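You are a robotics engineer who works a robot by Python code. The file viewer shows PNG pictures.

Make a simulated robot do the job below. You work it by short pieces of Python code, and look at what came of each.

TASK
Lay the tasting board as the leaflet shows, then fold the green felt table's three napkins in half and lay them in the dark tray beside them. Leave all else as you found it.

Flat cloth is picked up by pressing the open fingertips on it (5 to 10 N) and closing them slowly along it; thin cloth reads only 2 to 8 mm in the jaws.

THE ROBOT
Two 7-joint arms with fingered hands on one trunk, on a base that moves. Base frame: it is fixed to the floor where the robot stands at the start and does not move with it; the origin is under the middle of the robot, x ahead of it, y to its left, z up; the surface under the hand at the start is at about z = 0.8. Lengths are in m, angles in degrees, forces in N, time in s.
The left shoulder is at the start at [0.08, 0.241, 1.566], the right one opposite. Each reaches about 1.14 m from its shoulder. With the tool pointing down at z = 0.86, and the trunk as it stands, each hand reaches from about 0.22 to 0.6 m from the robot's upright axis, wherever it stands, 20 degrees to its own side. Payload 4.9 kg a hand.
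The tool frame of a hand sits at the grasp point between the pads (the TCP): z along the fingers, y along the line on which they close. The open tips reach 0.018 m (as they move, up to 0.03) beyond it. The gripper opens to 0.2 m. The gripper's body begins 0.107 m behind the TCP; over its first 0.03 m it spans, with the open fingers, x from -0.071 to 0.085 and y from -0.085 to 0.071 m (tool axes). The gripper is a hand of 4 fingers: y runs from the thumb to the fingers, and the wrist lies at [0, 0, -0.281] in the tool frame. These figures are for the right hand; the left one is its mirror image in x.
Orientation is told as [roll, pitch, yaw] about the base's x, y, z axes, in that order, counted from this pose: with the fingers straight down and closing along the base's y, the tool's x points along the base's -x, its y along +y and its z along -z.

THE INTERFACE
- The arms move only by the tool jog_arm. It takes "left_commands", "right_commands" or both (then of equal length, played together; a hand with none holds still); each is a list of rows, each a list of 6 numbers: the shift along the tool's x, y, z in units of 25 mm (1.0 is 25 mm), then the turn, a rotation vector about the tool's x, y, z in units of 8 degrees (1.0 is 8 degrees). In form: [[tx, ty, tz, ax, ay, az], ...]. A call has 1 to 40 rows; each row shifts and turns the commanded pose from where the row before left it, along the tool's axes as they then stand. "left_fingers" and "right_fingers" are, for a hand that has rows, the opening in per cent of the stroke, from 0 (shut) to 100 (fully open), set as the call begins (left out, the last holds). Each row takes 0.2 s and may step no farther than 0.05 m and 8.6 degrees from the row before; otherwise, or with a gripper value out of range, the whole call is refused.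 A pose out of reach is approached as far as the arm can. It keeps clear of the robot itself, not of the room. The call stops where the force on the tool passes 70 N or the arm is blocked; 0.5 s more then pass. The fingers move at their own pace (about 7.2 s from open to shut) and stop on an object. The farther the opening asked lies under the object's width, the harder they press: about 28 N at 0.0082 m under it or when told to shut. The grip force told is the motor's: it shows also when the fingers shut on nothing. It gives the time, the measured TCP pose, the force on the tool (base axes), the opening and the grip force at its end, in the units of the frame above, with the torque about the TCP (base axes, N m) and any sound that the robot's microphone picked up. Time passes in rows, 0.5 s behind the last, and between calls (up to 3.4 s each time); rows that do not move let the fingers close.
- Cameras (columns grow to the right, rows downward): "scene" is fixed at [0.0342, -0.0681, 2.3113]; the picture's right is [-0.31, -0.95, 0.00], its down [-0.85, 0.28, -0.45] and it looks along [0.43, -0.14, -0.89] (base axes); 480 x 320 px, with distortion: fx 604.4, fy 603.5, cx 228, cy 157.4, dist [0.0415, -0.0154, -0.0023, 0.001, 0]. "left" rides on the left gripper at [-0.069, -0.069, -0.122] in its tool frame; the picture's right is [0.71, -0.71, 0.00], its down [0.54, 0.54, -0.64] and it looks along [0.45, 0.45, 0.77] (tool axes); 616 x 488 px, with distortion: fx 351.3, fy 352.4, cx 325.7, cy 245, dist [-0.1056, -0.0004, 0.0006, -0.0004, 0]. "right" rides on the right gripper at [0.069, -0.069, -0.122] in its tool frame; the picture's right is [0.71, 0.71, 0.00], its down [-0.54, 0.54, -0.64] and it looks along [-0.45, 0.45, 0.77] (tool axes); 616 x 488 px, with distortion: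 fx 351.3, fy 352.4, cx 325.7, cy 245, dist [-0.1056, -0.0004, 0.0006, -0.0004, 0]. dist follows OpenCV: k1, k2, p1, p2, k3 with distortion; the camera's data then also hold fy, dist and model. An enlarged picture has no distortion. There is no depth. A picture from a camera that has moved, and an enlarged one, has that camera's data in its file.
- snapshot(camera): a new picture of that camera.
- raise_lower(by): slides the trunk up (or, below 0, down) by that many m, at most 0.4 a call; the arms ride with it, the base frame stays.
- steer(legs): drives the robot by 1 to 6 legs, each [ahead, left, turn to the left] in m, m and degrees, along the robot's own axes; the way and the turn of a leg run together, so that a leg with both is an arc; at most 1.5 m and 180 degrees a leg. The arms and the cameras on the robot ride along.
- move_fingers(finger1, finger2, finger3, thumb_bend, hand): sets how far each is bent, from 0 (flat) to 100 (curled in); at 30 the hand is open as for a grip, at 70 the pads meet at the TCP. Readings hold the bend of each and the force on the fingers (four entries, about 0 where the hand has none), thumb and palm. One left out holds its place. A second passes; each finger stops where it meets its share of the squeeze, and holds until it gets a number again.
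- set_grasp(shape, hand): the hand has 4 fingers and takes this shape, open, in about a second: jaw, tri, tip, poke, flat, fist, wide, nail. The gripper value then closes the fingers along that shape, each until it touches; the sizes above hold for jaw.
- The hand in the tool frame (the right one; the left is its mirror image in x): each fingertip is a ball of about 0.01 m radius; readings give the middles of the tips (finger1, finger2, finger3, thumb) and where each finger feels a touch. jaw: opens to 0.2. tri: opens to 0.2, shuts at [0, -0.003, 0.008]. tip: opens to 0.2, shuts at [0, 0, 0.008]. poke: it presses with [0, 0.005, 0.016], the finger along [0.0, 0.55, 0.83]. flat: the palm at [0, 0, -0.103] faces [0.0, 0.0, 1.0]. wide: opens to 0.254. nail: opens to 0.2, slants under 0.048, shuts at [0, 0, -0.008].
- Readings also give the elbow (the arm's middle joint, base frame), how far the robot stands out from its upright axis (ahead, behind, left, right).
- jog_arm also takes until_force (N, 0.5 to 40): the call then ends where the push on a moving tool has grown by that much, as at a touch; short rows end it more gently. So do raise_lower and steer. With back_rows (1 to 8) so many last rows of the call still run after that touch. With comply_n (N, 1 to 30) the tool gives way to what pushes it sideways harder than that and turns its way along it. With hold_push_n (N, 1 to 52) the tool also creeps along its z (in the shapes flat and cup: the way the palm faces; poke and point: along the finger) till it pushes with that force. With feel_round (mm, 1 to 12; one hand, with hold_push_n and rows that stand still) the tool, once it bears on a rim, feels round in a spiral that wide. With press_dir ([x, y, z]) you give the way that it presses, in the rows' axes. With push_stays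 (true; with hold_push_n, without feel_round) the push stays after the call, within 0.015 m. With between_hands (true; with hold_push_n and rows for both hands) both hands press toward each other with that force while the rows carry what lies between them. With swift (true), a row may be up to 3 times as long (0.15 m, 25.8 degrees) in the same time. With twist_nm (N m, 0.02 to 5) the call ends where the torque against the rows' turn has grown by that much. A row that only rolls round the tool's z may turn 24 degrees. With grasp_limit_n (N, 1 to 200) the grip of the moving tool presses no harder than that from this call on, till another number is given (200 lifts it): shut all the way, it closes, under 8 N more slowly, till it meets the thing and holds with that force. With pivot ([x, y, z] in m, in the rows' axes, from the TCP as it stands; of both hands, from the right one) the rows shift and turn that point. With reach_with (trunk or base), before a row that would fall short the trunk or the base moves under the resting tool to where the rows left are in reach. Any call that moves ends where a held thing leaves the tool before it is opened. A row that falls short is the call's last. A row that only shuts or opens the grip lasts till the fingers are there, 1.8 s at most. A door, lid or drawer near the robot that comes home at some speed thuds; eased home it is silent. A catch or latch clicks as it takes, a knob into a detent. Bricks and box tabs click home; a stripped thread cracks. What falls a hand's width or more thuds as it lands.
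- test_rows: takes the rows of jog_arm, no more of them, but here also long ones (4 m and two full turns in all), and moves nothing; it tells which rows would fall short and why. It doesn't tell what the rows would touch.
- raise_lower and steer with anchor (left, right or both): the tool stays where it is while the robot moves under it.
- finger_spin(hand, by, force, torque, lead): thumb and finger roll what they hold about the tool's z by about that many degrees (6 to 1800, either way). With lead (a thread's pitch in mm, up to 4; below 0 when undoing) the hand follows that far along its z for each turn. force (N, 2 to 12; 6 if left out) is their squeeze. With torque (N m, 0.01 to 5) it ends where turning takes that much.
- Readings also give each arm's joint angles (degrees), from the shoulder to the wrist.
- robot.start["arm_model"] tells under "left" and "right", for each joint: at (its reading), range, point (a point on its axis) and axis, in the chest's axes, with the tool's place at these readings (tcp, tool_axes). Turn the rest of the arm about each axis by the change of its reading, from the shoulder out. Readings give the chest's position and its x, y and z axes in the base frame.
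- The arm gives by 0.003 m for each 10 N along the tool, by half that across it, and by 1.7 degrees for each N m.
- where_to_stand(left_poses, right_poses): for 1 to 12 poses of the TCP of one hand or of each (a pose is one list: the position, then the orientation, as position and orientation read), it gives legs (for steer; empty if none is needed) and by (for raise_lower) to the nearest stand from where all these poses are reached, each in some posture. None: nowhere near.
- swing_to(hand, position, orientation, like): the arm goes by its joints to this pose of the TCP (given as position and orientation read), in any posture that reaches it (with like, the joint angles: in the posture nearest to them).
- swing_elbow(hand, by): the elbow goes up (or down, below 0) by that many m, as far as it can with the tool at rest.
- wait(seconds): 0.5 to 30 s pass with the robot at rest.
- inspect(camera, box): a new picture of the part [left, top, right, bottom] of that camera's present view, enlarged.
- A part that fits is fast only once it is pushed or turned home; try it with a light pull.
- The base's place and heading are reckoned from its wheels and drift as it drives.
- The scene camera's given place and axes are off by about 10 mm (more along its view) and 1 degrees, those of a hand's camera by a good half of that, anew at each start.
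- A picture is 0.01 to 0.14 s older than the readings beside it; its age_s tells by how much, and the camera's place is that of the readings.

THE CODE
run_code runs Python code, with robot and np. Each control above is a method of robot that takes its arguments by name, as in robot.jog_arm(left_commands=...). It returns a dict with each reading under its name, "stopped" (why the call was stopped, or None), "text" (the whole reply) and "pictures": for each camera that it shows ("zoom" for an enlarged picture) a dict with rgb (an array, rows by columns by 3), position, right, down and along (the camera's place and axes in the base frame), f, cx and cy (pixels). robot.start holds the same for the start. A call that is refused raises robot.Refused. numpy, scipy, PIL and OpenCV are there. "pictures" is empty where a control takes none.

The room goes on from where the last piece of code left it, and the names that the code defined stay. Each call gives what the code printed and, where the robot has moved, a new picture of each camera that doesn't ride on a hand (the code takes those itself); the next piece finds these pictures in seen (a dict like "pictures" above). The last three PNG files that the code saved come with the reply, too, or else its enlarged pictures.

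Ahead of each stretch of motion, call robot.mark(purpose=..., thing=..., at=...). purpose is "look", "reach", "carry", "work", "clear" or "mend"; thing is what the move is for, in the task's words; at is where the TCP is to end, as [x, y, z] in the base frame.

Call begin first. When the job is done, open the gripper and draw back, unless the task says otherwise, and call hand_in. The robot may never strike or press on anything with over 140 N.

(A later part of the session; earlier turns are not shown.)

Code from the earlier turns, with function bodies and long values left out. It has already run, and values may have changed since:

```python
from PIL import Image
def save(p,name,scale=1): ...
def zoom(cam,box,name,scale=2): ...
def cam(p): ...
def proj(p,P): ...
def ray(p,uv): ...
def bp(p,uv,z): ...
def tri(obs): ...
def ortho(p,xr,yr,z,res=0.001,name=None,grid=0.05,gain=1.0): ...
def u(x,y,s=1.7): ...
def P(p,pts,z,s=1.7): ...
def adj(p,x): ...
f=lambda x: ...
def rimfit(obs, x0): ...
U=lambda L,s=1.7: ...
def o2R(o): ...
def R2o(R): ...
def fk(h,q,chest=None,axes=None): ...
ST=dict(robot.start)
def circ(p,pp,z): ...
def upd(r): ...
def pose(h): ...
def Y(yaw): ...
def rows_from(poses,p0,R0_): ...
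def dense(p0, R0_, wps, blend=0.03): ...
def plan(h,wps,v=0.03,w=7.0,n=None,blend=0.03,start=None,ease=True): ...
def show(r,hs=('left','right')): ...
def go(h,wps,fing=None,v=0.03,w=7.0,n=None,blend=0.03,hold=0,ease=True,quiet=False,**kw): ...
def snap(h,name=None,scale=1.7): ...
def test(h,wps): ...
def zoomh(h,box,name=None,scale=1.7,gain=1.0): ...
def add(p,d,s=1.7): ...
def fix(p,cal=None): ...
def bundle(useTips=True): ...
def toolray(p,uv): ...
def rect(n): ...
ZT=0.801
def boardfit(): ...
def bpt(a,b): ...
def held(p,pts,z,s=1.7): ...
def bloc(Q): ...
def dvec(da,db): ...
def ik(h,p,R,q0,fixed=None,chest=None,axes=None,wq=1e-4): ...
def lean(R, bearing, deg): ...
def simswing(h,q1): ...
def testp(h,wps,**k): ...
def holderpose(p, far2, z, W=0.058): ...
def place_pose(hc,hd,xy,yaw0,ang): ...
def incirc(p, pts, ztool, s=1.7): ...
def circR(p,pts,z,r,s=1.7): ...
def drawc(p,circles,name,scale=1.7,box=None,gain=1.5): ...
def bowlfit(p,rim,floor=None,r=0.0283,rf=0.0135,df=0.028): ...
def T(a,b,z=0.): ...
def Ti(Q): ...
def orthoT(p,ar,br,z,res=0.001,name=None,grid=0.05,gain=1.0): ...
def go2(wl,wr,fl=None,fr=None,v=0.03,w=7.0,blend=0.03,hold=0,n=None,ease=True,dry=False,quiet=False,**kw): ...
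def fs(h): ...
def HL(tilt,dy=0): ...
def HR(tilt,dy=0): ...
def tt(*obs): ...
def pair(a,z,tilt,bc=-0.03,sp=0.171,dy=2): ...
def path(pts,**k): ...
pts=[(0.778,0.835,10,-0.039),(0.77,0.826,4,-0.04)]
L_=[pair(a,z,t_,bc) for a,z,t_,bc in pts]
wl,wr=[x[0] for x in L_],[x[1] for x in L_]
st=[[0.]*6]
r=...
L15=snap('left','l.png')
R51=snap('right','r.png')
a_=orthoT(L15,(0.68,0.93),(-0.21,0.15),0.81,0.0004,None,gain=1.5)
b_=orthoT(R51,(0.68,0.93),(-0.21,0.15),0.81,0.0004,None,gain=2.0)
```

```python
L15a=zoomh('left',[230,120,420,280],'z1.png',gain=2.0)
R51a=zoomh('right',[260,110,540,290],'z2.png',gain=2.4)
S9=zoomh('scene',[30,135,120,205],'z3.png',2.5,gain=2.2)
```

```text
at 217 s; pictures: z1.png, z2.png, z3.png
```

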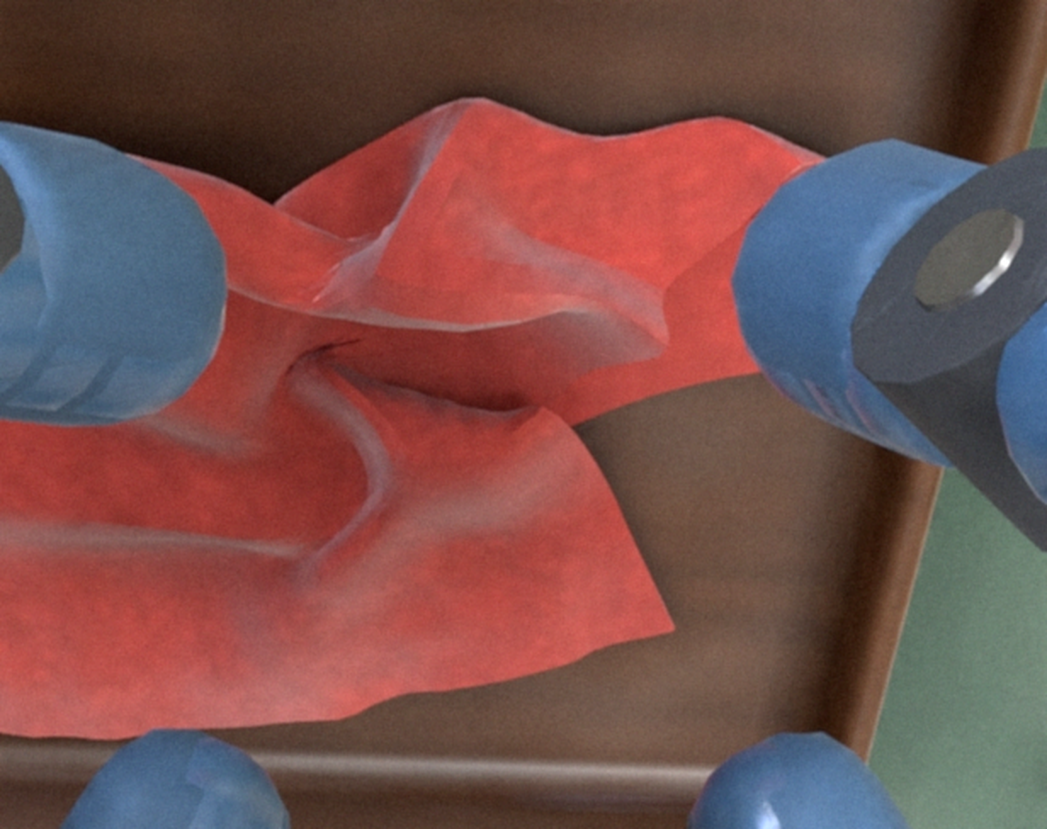

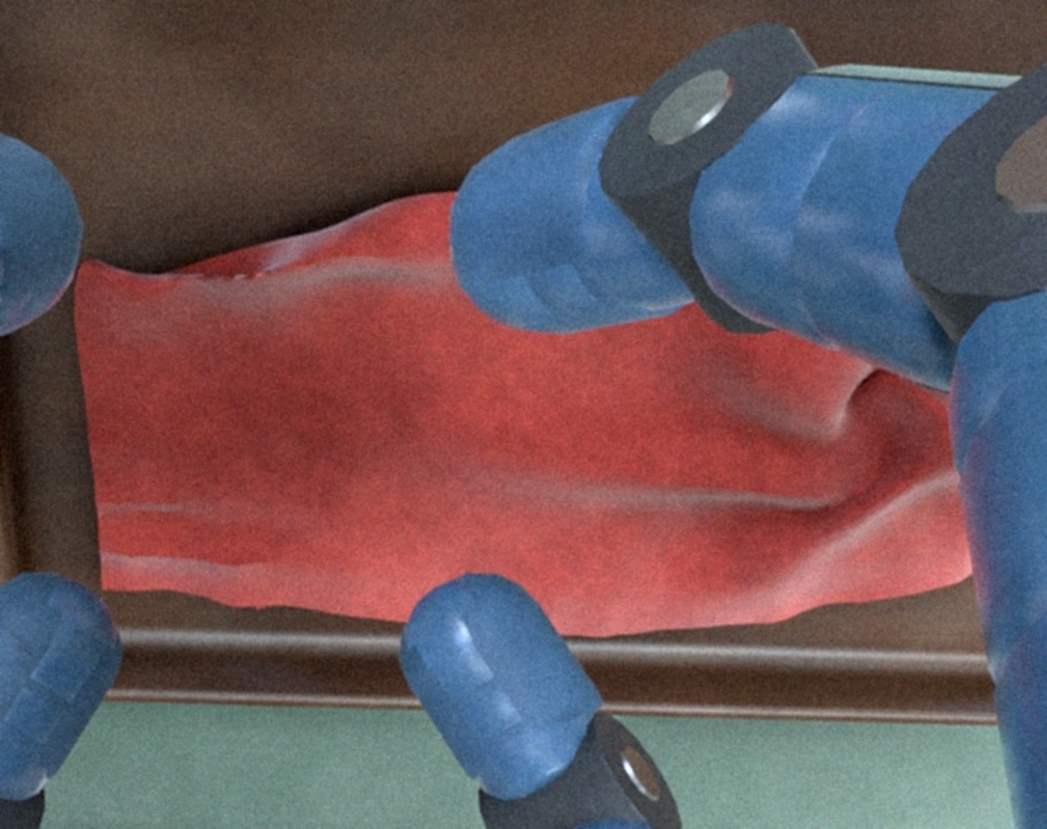

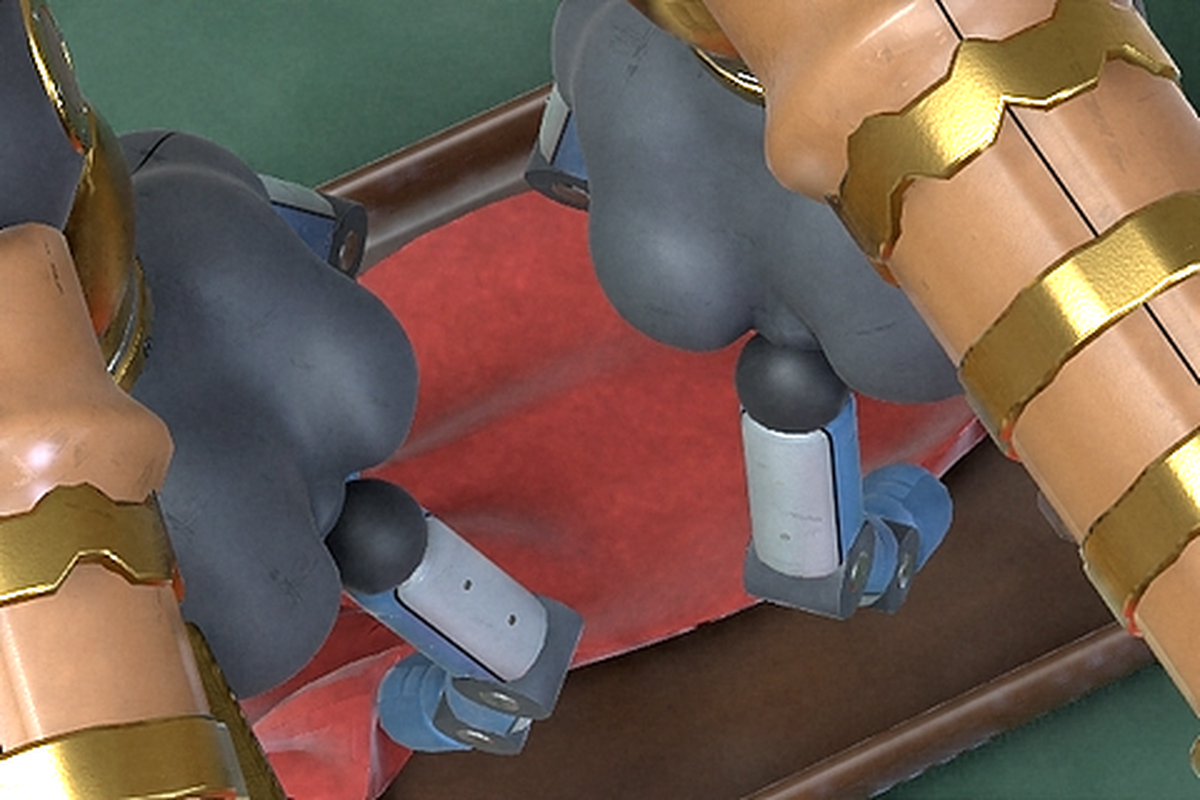

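```python
robot.mark(purpose='mend',thing='red napkin',at=[float(x) for x in T(0.837,0.037,0.825)])
print(ST['robot x, y, heading'])
r=upd(robot.steer(legs=[[0.088,0.104,10.2]])); show(r); print(ST['robot x, y, heading'],ST['chest position'])
print('T',Ti(pose('left')[0]),Ti(pose('right')[0]),Ti(np.array([*ST['robot x, y, heading'][:2],0])))
L16=snap('left','l.png'); R52=snap('right','r.png')
```

```text
[0.0018, 0.0024, 0.0]
t 218.8 stopped None chest z 1.5378
left [0.7582, 0.4152, 0.9288] [2.7, 2.5, -112.6] F [0.8, -0.2, -0.2] w 0.0673 g 0.1 elbow [0.333, 0.328, 1.147]
   q [-24.7, 24.6, 25.8, 82.7, -11.4, -100.8, -34.8] ff [0.0, 0.1, 0.1, 0.1, 0.1, 0.0] tips [[-0.0433, 0.0005, 0.0087], [-0.0005, 0.0433, 0.0079], [0.0434, -0.0007, 0.0084], [0.0001, -0.0431, 0.0086]]
right [0.8147, 0.2556, 0.9276] [2.7, -2.7, -22.9] F [-0.2, 0.2, -1.0] w 0.0666 g 0.0 elbow [0.428, 0.047, 1.183]
   q [-25.6, 32.6, 8.2, 67.4, -4.9, -95.5, -39.1] ff [0.0, 0.1, 0.0, 0.1, 0.0, 0.0] tips [[0.0431, 0.0008, 0.0077], [-0.0007, 0.0428, 0.0081], [-0.0417, 0.0004, 0.008], [-0.0003, -0.0433, 0.0085]]
[0.0783, 0.1134, 10.3] [0.0875, 0.1177, 1.5378]
T [[0.8197 0.2744 0.9288]] [[0.8471 0.1073 0.9276]] [[0.0971 0.0977 0.    ]]
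at 219 s; pictures: scene, l.png, r.png
```

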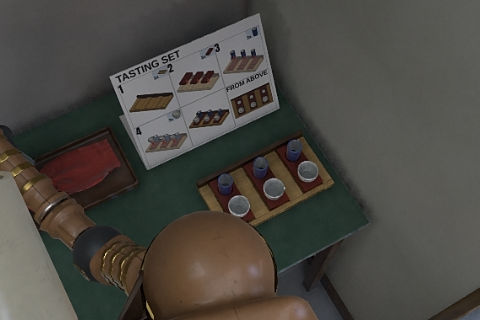

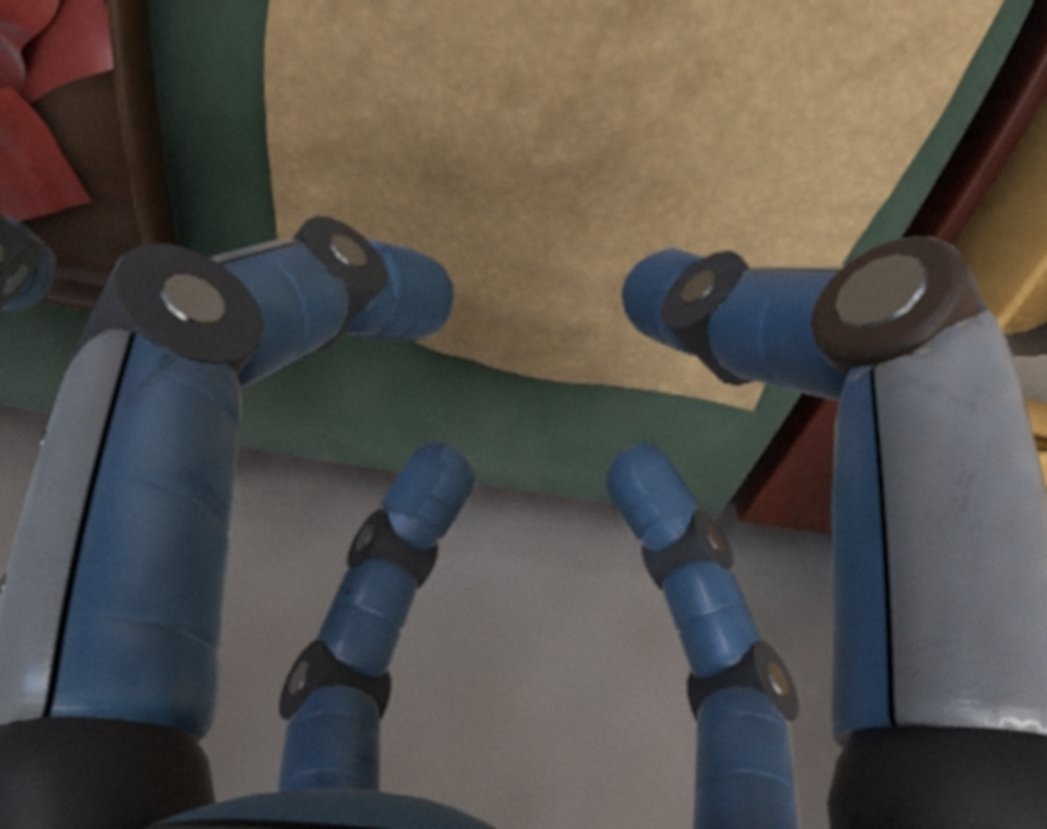

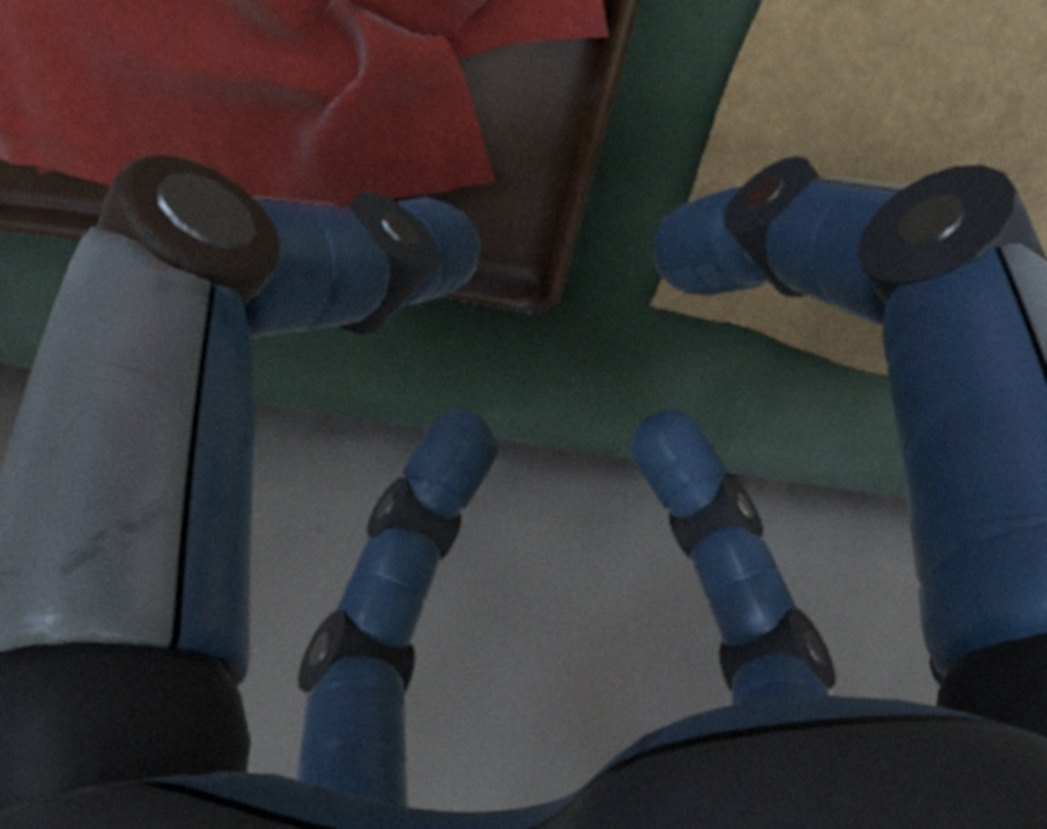

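```python
print('TL',tt((L16,(92,202),1.7),(R52,(495,182),1.7)),'S',tt((L16,(114,69),1.7),(R52,(608,38),1.7)),'notch',tt((L16,(30,102),1.7),(R52,(460,60),1.7)))
print('tan far right',Ti(P(fix(R52),[(649,306)],ZT)),'was .8936 .1607; far left',Ti(P(fix(L16),[(754,409)],ZT)),'was .9071 .4107')
print('tray left/far top',Ti(P(fix(R52),[(638,5),(563,285),(500,308),(60,235)],0.821)),Ti(P(fix(L16),[(148,5),(171,240)],0.821)))
print('back edge',Ti(P(fix(R52),[(260,407),(900,495)],ZT)),'table left',Ti(P(fix(L16),[(1030,5),(800,393),(725,510)],ZT)))
S10=zoomh('scene',[20,115,150,215],'z1.png',2.5,gain=2.0)
_=orthoT(S10,(0.68,0.93),(-0.21,0.15),0.81,0.0004,'os.png',gain=2.0)
```

```text
TL (array([0.8489, 0.0811, 0.8079]), np.float64(0.0017)) S (array([0.7866, 0.1105, 0.8199]), np.float64(0.0017)) notch (array([0.8057, 0.0622, 0.8095]), np.float64(0.0018))
tan far right [[0.8986 0.1623 0.801 ]] was .8936 .1607; far left [[0.9052 0.4124 0.801 ]] was .9071 .4107
tray left/far top [[ 0.7762  0.1177  0.821 ]
 [ 0.8841  0.1166  0.821 ]
 [ 0.9011  0.0919  0.821 ]
 [ 0.898  -0.1021  0.821 ]] [[0.7611 0.1269 0.821 ]
 [0.8521 0.1232 0.821 ]]
back edge [[ 1.0057 -0.0317  0.801 ]
 [ 1.0034  0.376   0.801 ]] table left [[0.6879 0.4348 0.801 ]
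 [0.8887 0.4325 0.801 ]
 [0.9927 0.4337 0.801 ]]
at 219 s; pictures: z1.png, os.png
```

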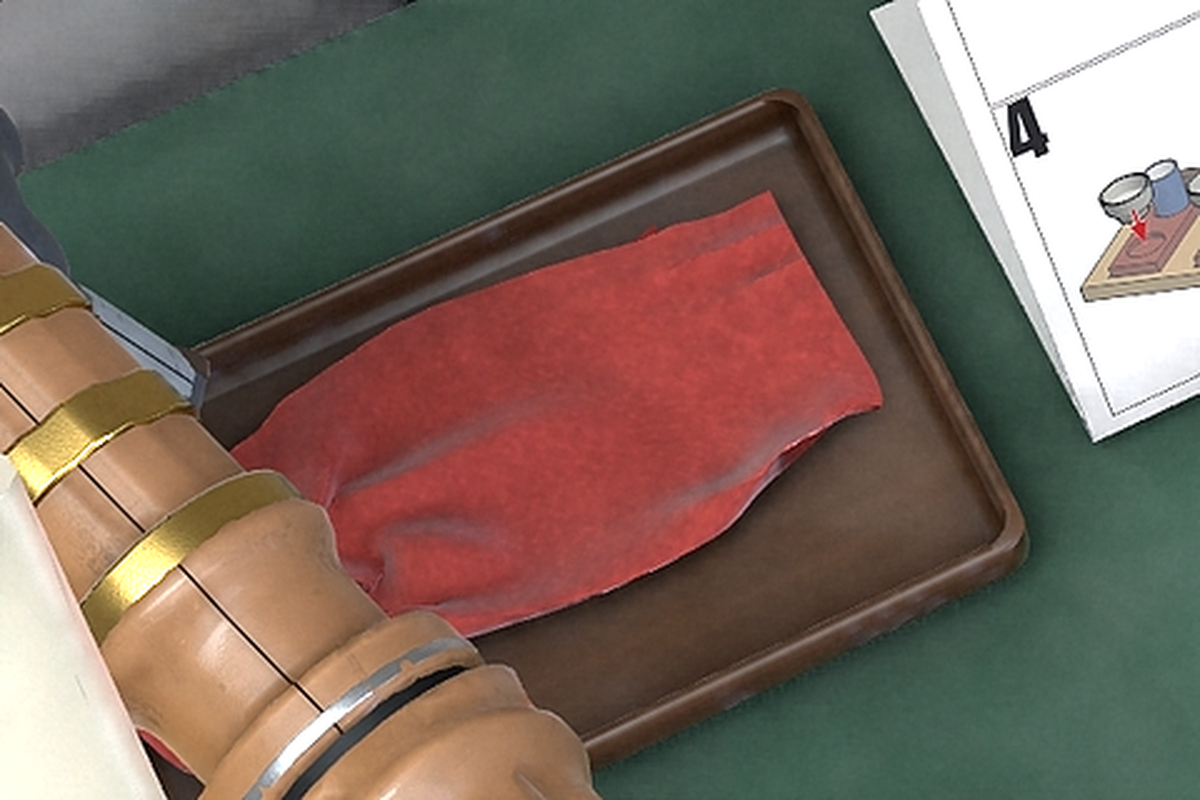

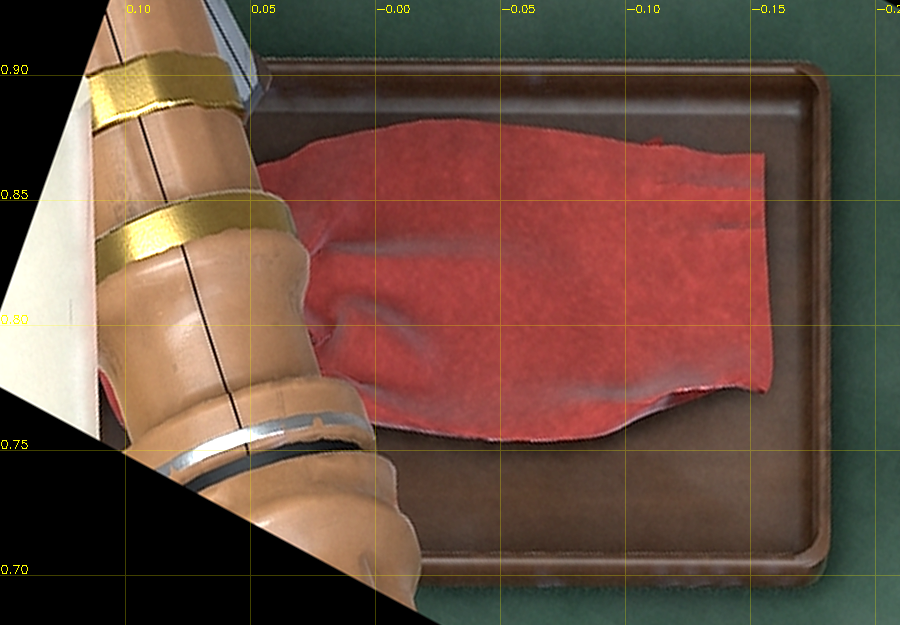

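```python
c=T(0.843,0.046)
robot.mark(purpose='mend',thing='red napkin',at=[float(c[0]),float(c[1]),0.826])
wp=[(c+[0,0,0.89],Y(65)),(c+[0,0,0.86],Y(75.2)),(c+[0,0,0.831],Y(75.2))]
print(testp('right',wp,v=0.014,w=7))
r=go('right',wp,fing=25,v=0.014,w=7,blend=0.02)
R53=snap('right','r.png')
```

```text
every row is in reach
t 223.5 stopped None chest z 1.5378
right [0.8216, 0.1936, 0.8309] [0.0, 0.0, 75.3] F [-0.8, 0.1, -0.6] w 0.051 g 0.1 elbow [0.459, -0.006, 1.185]
   q [-9.9, 33.1, -11.9, 53.4, 6.4, -85.7, -135.7] ff [0.1, 0.0, 0.0, 0.1, 0.0, 0.0] tips [[0.035, 0.0003, 0.0081], [-0.0002, 0.0343, 0.0082], [-0.034, 0.0, 0.008], [0.0003, -0.0351, 0.0085]]
  + right joints allow a turn about the tool's z of [330.0, -40.0]
at 224 s; pictures: scene, r.png
```

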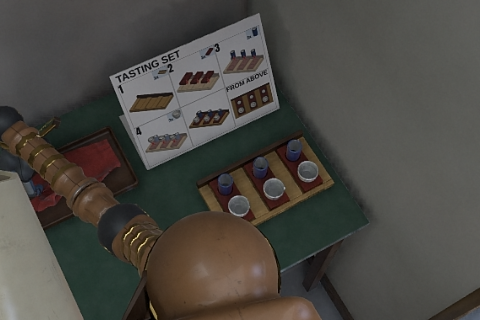

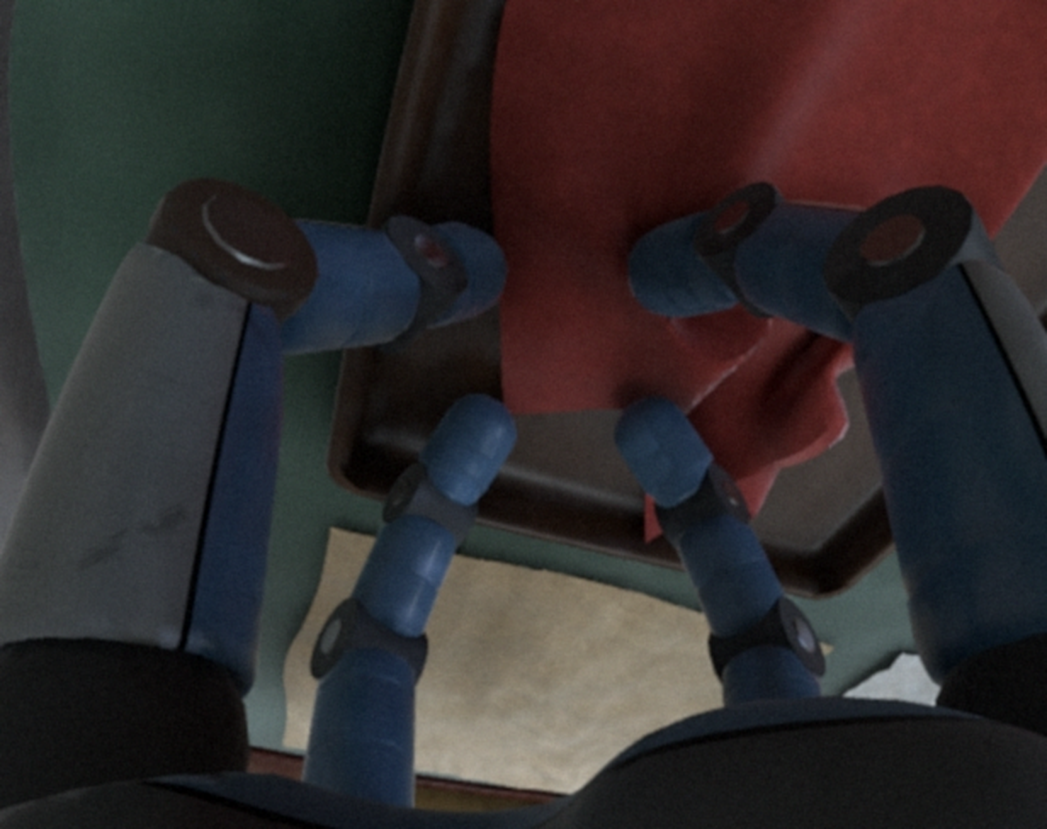

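```python
c=T(0.843+0.0017-0.003,0.046-0.0058-0.0012,0.8275)
r=go('right',[(c,Y(75.2))],n=3,ease=False,quiet=True)
st=[[0.]*6]
r=upd(robot.jog_arm(right_commands=st*3,hold_push_n=8)); fs('right')
r=upd(robot.jog_arm(right_commands=st*10,right_fingers=0,hold_push_n=8)); print(r['stopped']); fs('right')
R54=snap('right','z1.png')
up=[[0,0,-d/0.025,0,0,0] for d in (0.002,0.004,0.006,0.008,0.008,0.005)]
r=upd(robot.jog_arm(right_commands=up)); print(r['stopped']); fs('right')
R55=snap('right','r.png'); L17=snap('left','l.png')
```

```text
right t 225.3 bend [60.0, 60.0, 60.0, 60.0] tips [[0.035, 0.0003, 0.0081], [-0.0004, 0.0336, 0.0071], [-0.034, 0.0, 0.008], [0.0003, -0.0351, 0.0085]] ff [0.0, 0.1, 0.2, 0.1, 0.5, 0.1] w 0.0508 g 0.1 F [-1.3, -0.6, 9.3] z 0.8253
None
right t 229.5 bend [68.0, 69.0, 69.0, 70.0] tips [[0.0122, 0.0019, 0.0088], [-0.001, 0.0115, 0.008], [-0.0124, 0.0022, 0.0093], [0.0002, -0.0098, 0.0077]] ff [0.0, 0.1, 0.1, 0.0, 0.0, 0.0] w 0.0016 g 28.1 F [-0.1, 0.0, 7.8] z 0.8272
None
right t 231.1 bend [68.0, 69.0, 69.0, 70.0] tips [[0.0129, 0.0025, 0.0087], [-0.001, 0.0115, 0.008], [-0.0124, 0.0022, 0.0093], [-0.0001, -0.0091, 0.0078]] ff [0.0, 0.1, 0.0, 0.0, 0.1, 0.0] w 0.0014 g 28.1 F [-0.4, 0.3, -1.4] z 0.8557
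at 231 s; pictures: scene, z1.png, r.png, l.png
```

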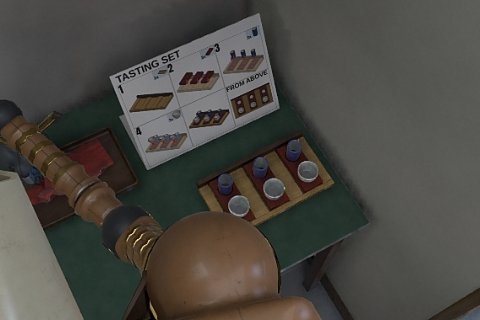

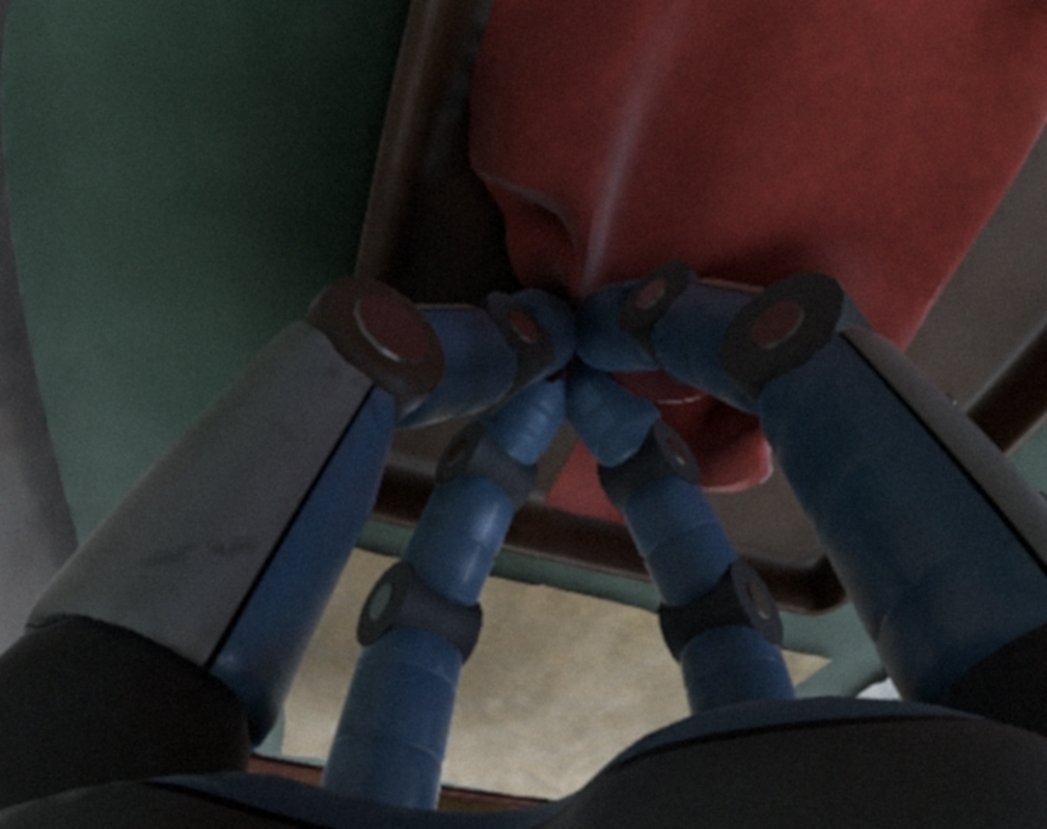

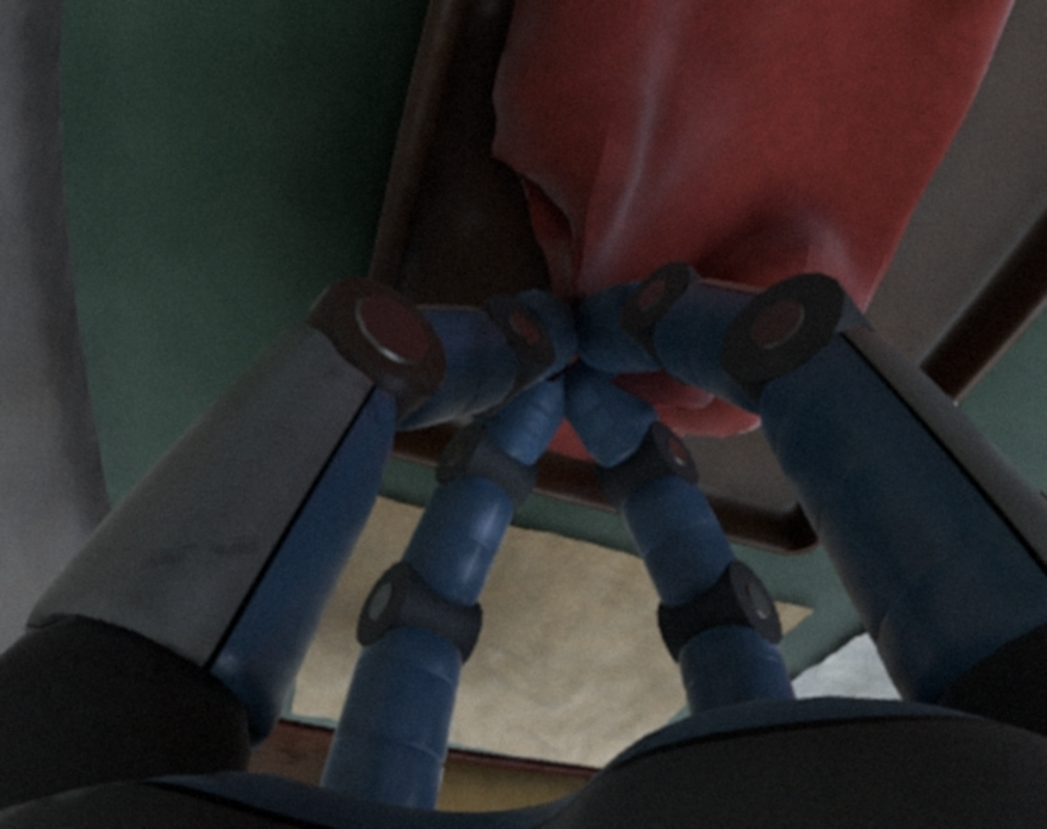

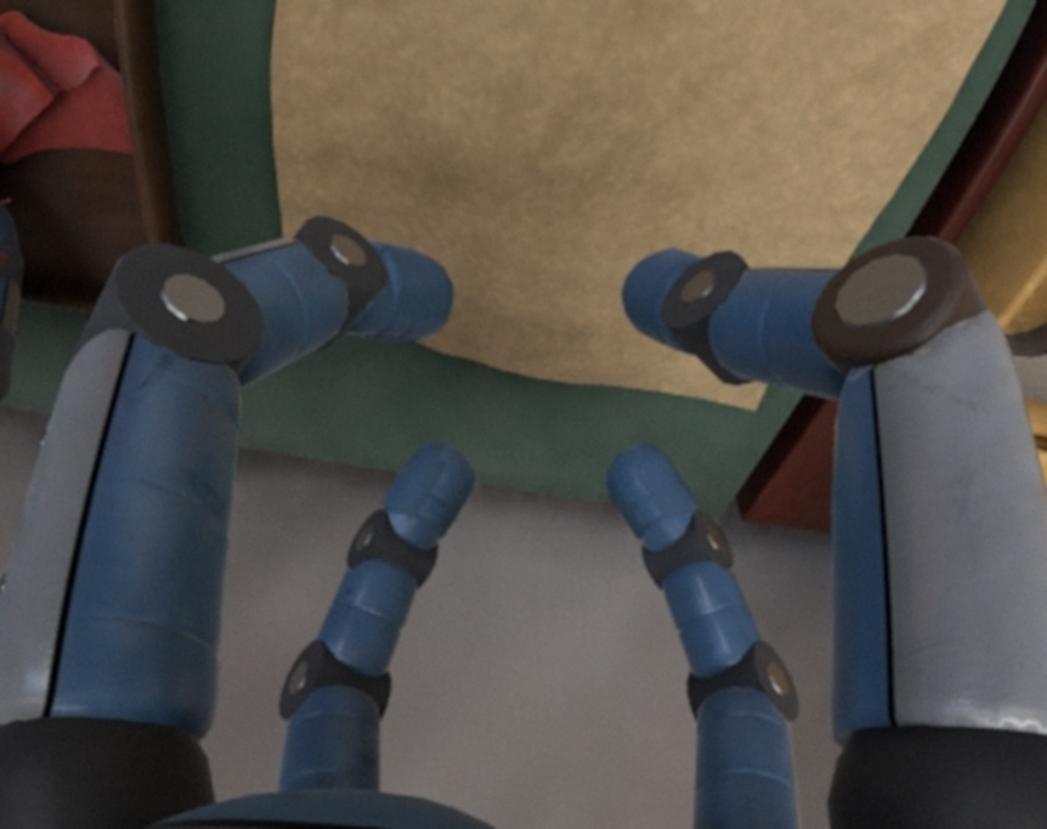

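```python
import inspect as _i
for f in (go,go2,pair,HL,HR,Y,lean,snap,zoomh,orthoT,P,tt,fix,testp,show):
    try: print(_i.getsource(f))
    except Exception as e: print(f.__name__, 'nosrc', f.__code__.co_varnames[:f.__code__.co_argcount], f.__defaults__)
print(pose('right'),pose('left'))
pl=snap('left','L20'); pr=snap('right','R20'); z=zoomh('scene',[0,0,480,320],'S20',scale=2.5)
```

```text
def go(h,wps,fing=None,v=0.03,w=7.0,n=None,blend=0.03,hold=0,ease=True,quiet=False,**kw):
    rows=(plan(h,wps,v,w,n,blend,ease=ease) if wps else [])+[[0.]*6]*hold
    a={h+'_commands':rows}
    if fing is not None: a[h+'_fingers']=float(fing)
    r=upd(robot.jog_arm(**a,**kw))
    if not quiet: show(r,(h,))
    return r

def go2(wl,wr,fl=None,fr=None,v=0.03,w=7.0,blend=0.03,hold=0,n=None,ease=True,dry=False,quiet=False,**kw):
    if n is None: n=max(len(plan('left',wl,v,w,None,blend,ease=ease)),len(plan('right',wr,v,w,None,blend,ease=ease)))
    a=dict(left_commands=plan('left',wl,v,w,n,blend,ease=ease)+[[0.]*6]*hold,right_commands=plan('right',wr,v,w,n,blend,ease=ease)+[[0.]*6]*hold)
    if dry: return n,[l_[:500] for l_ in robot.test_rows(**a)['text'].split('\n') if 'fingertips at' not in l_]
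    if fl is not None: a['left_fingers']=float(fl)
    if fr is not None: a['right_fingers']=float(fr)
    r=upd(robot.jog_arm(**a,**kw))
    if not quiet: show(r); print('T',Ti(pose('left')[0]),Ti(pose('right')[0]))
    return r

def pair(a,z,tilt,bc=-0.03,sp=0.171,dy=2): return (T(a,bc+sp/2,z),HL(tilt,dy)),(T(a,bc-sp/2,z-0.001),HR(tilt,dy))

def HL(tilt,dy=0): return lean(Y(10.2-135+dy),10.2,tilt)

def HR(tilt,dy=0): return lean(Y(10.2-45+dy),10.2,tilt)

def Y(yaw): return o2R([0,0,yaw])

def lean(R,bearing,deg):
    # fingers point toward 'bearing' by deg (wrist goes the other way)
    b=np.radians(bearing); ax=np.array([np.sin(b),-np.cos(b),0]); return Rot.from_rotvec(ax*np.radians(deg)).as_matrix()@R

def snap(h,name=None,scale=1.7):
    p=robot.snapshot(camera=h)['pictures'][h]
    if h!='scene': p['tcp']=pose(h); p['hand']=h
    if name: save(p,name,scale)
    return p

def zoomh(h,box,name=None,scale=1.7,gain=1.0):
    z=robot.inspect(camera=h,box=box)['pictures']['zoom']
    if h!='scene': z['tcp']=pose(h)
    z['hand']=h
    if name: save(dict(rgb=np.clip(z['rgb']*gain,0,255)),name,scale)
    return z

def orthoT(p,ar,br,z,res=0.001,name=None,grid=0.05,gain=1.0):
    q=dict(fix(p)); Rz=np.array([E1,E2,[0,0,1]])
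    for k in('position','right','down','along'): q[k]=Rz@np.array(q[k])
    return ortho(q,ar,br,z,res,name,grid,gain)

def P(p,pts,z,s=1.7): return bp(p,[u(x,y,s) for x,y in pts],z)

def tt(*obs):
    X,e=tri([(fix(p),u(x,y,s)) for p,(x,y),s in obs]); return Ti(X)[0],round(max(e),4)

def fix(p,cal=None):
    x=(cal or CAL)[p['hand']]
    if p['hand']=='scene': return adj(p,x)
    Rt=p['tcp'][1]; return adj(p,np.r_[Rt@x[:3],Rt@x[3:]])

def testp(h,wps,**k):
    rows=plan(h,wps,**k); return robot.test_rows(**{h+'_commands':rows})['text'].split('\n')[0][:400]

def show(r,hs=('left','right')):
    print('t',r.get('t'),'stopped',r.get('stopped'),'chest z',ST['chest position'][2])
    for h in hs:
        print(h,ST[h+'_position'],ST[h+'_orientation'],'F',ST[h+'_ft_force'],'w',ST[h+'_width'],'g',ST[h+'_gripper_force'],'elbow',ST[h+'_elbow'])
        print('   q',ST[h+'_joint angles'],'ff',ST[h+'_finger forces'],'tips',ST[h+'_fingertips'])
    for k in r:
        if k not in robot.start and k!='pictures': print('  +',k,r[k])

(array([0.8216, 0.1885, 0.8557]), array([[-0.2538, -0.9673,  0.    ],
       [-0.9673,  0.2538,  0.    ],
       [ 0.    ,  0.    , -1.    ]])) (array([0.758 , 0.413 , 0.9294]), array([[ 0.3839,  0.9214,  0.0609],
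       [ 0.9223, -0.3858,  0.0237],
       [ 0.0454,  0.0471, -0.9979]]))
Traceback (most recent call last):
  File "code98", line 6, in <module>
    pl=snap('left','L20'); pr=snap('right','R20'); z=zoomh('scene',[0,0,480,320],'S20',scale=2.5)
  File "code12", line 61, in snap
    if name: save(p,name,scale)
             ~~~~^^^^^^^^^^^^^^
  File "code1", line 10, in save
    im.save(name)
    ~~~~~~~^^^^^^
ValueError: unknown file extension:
at 231 s; pictures: none, as the robot has not moved
```

```python
pl=snap('left','L20.png'); pr=snap('right','R20.png'); z=zoomh('scene',[0,0,480,320],'S20.png',scale=2.5)
```

```text
at 231 s; pictures: L20.png, R20.png, S20.png
```

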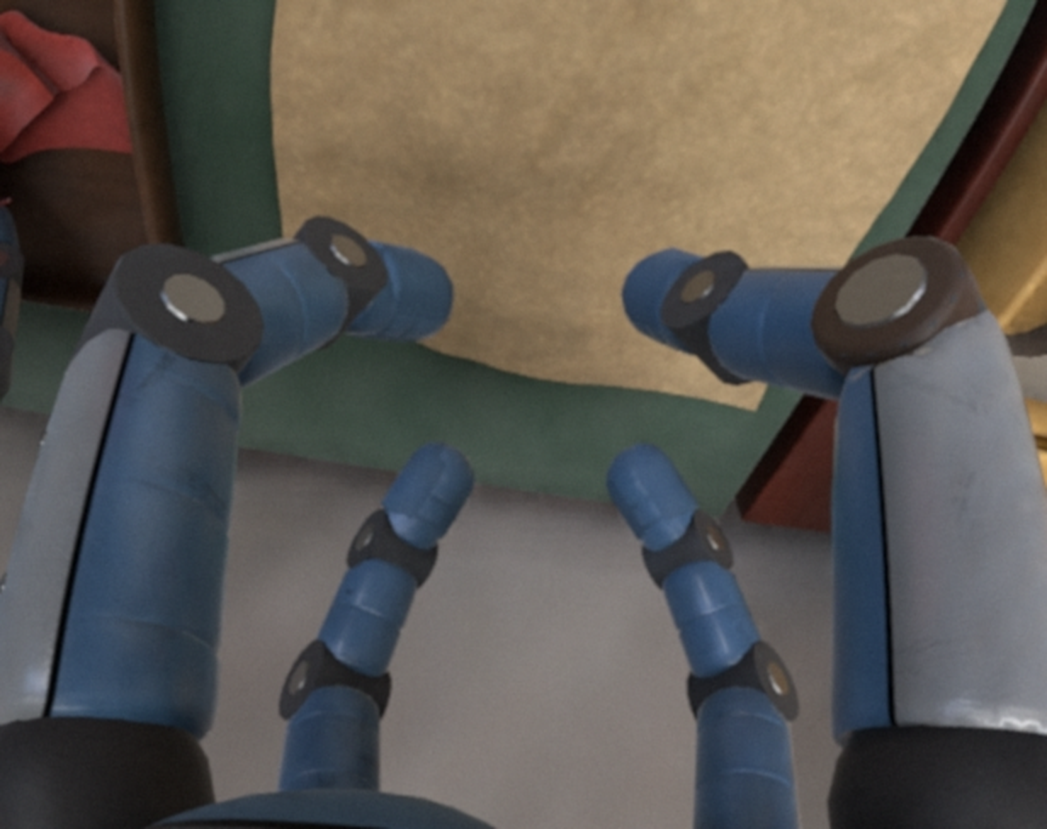

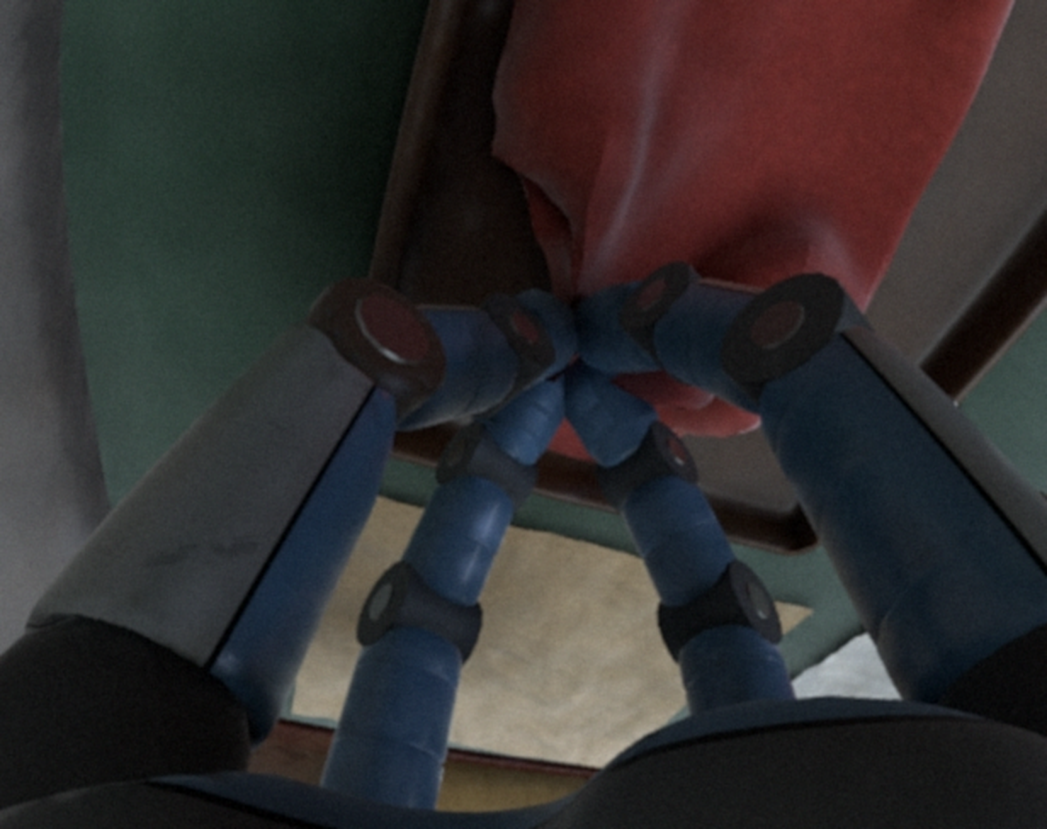

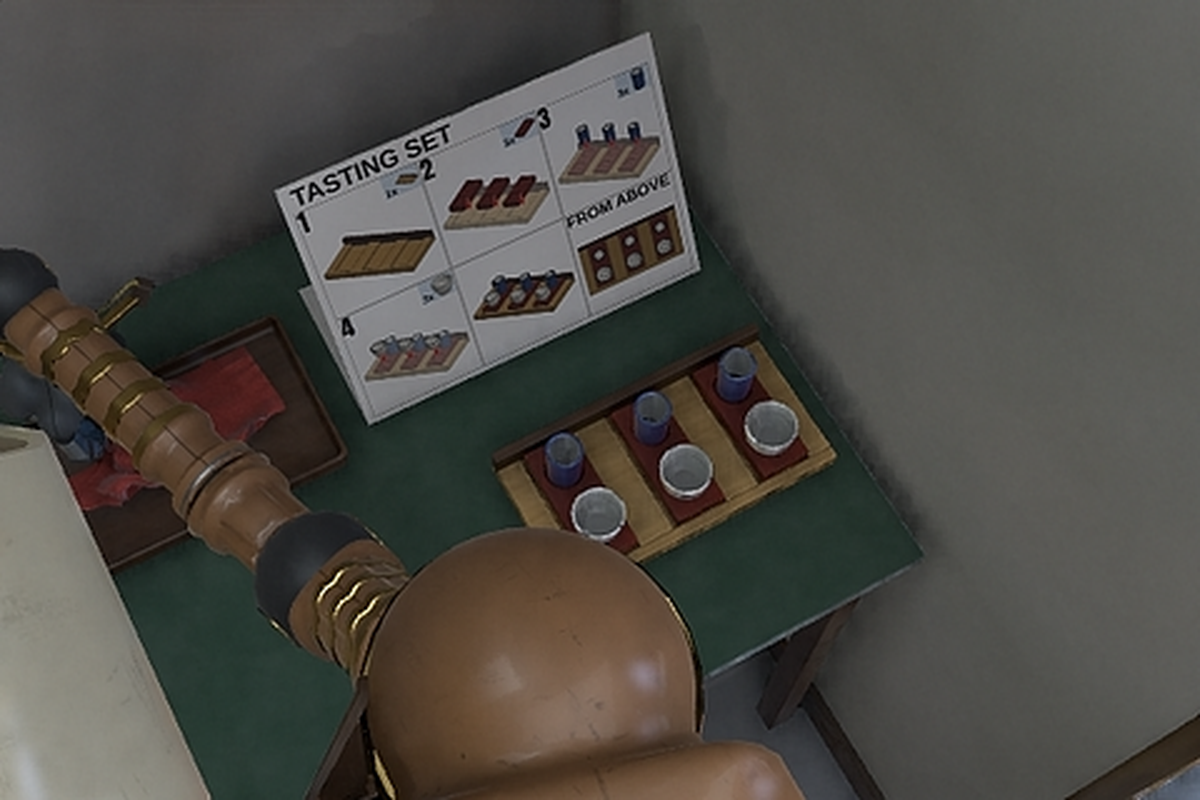

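```python
robot.mark(purpose="mend",thing="red napkin",at=[float(x) for x in T(0.80,-0.12,0.88)])
wps=[(T(0.825,-0.005,0.875),Y(20.2)),(T(0.808,-0.07,0.885),Y(-30)),(T(0.80,-0.12,0.882),Y(-32.8))]
print(testp('right',wps,v=0.02,w=7))
r=go('right',wps,v=0.02,w=7,blend=0.03)
pl=snap('left','L21.png'); pr=snap('right','R21.png'); z=zoomh('scene',[0,80,200,260],'S21.png',scale=2.0)
```

```text
every row is in reach
t 235.5 stopped None chest z 1.5379
right [0.8076, 0.0226, 0.882] [0.0, -0.1, -33.0] F [-0.4, 1.1, 0.2] w 0.0014 g 27.8 elbow [0.395, -0.051, 1.137]
   q [-8.1, 21.6, 8.4, 78.3, -3.2, -99.4, -47.1] ff [0.0, 0.0, 0.0, 0.1, 0.1, 0.0] tips [[0.0132, 0.004, 0.0076], [-0.0046, 0.0105, 0.007], [-0.0141, -0.0015, 0.0091], [-0.0001, -0.0091, 0.0078]]
  + right joints allow a turn about the tool's z of [260.0, -130.0]
at 235 s; pictures: scene, L21.png, R21.png, S21.png
```

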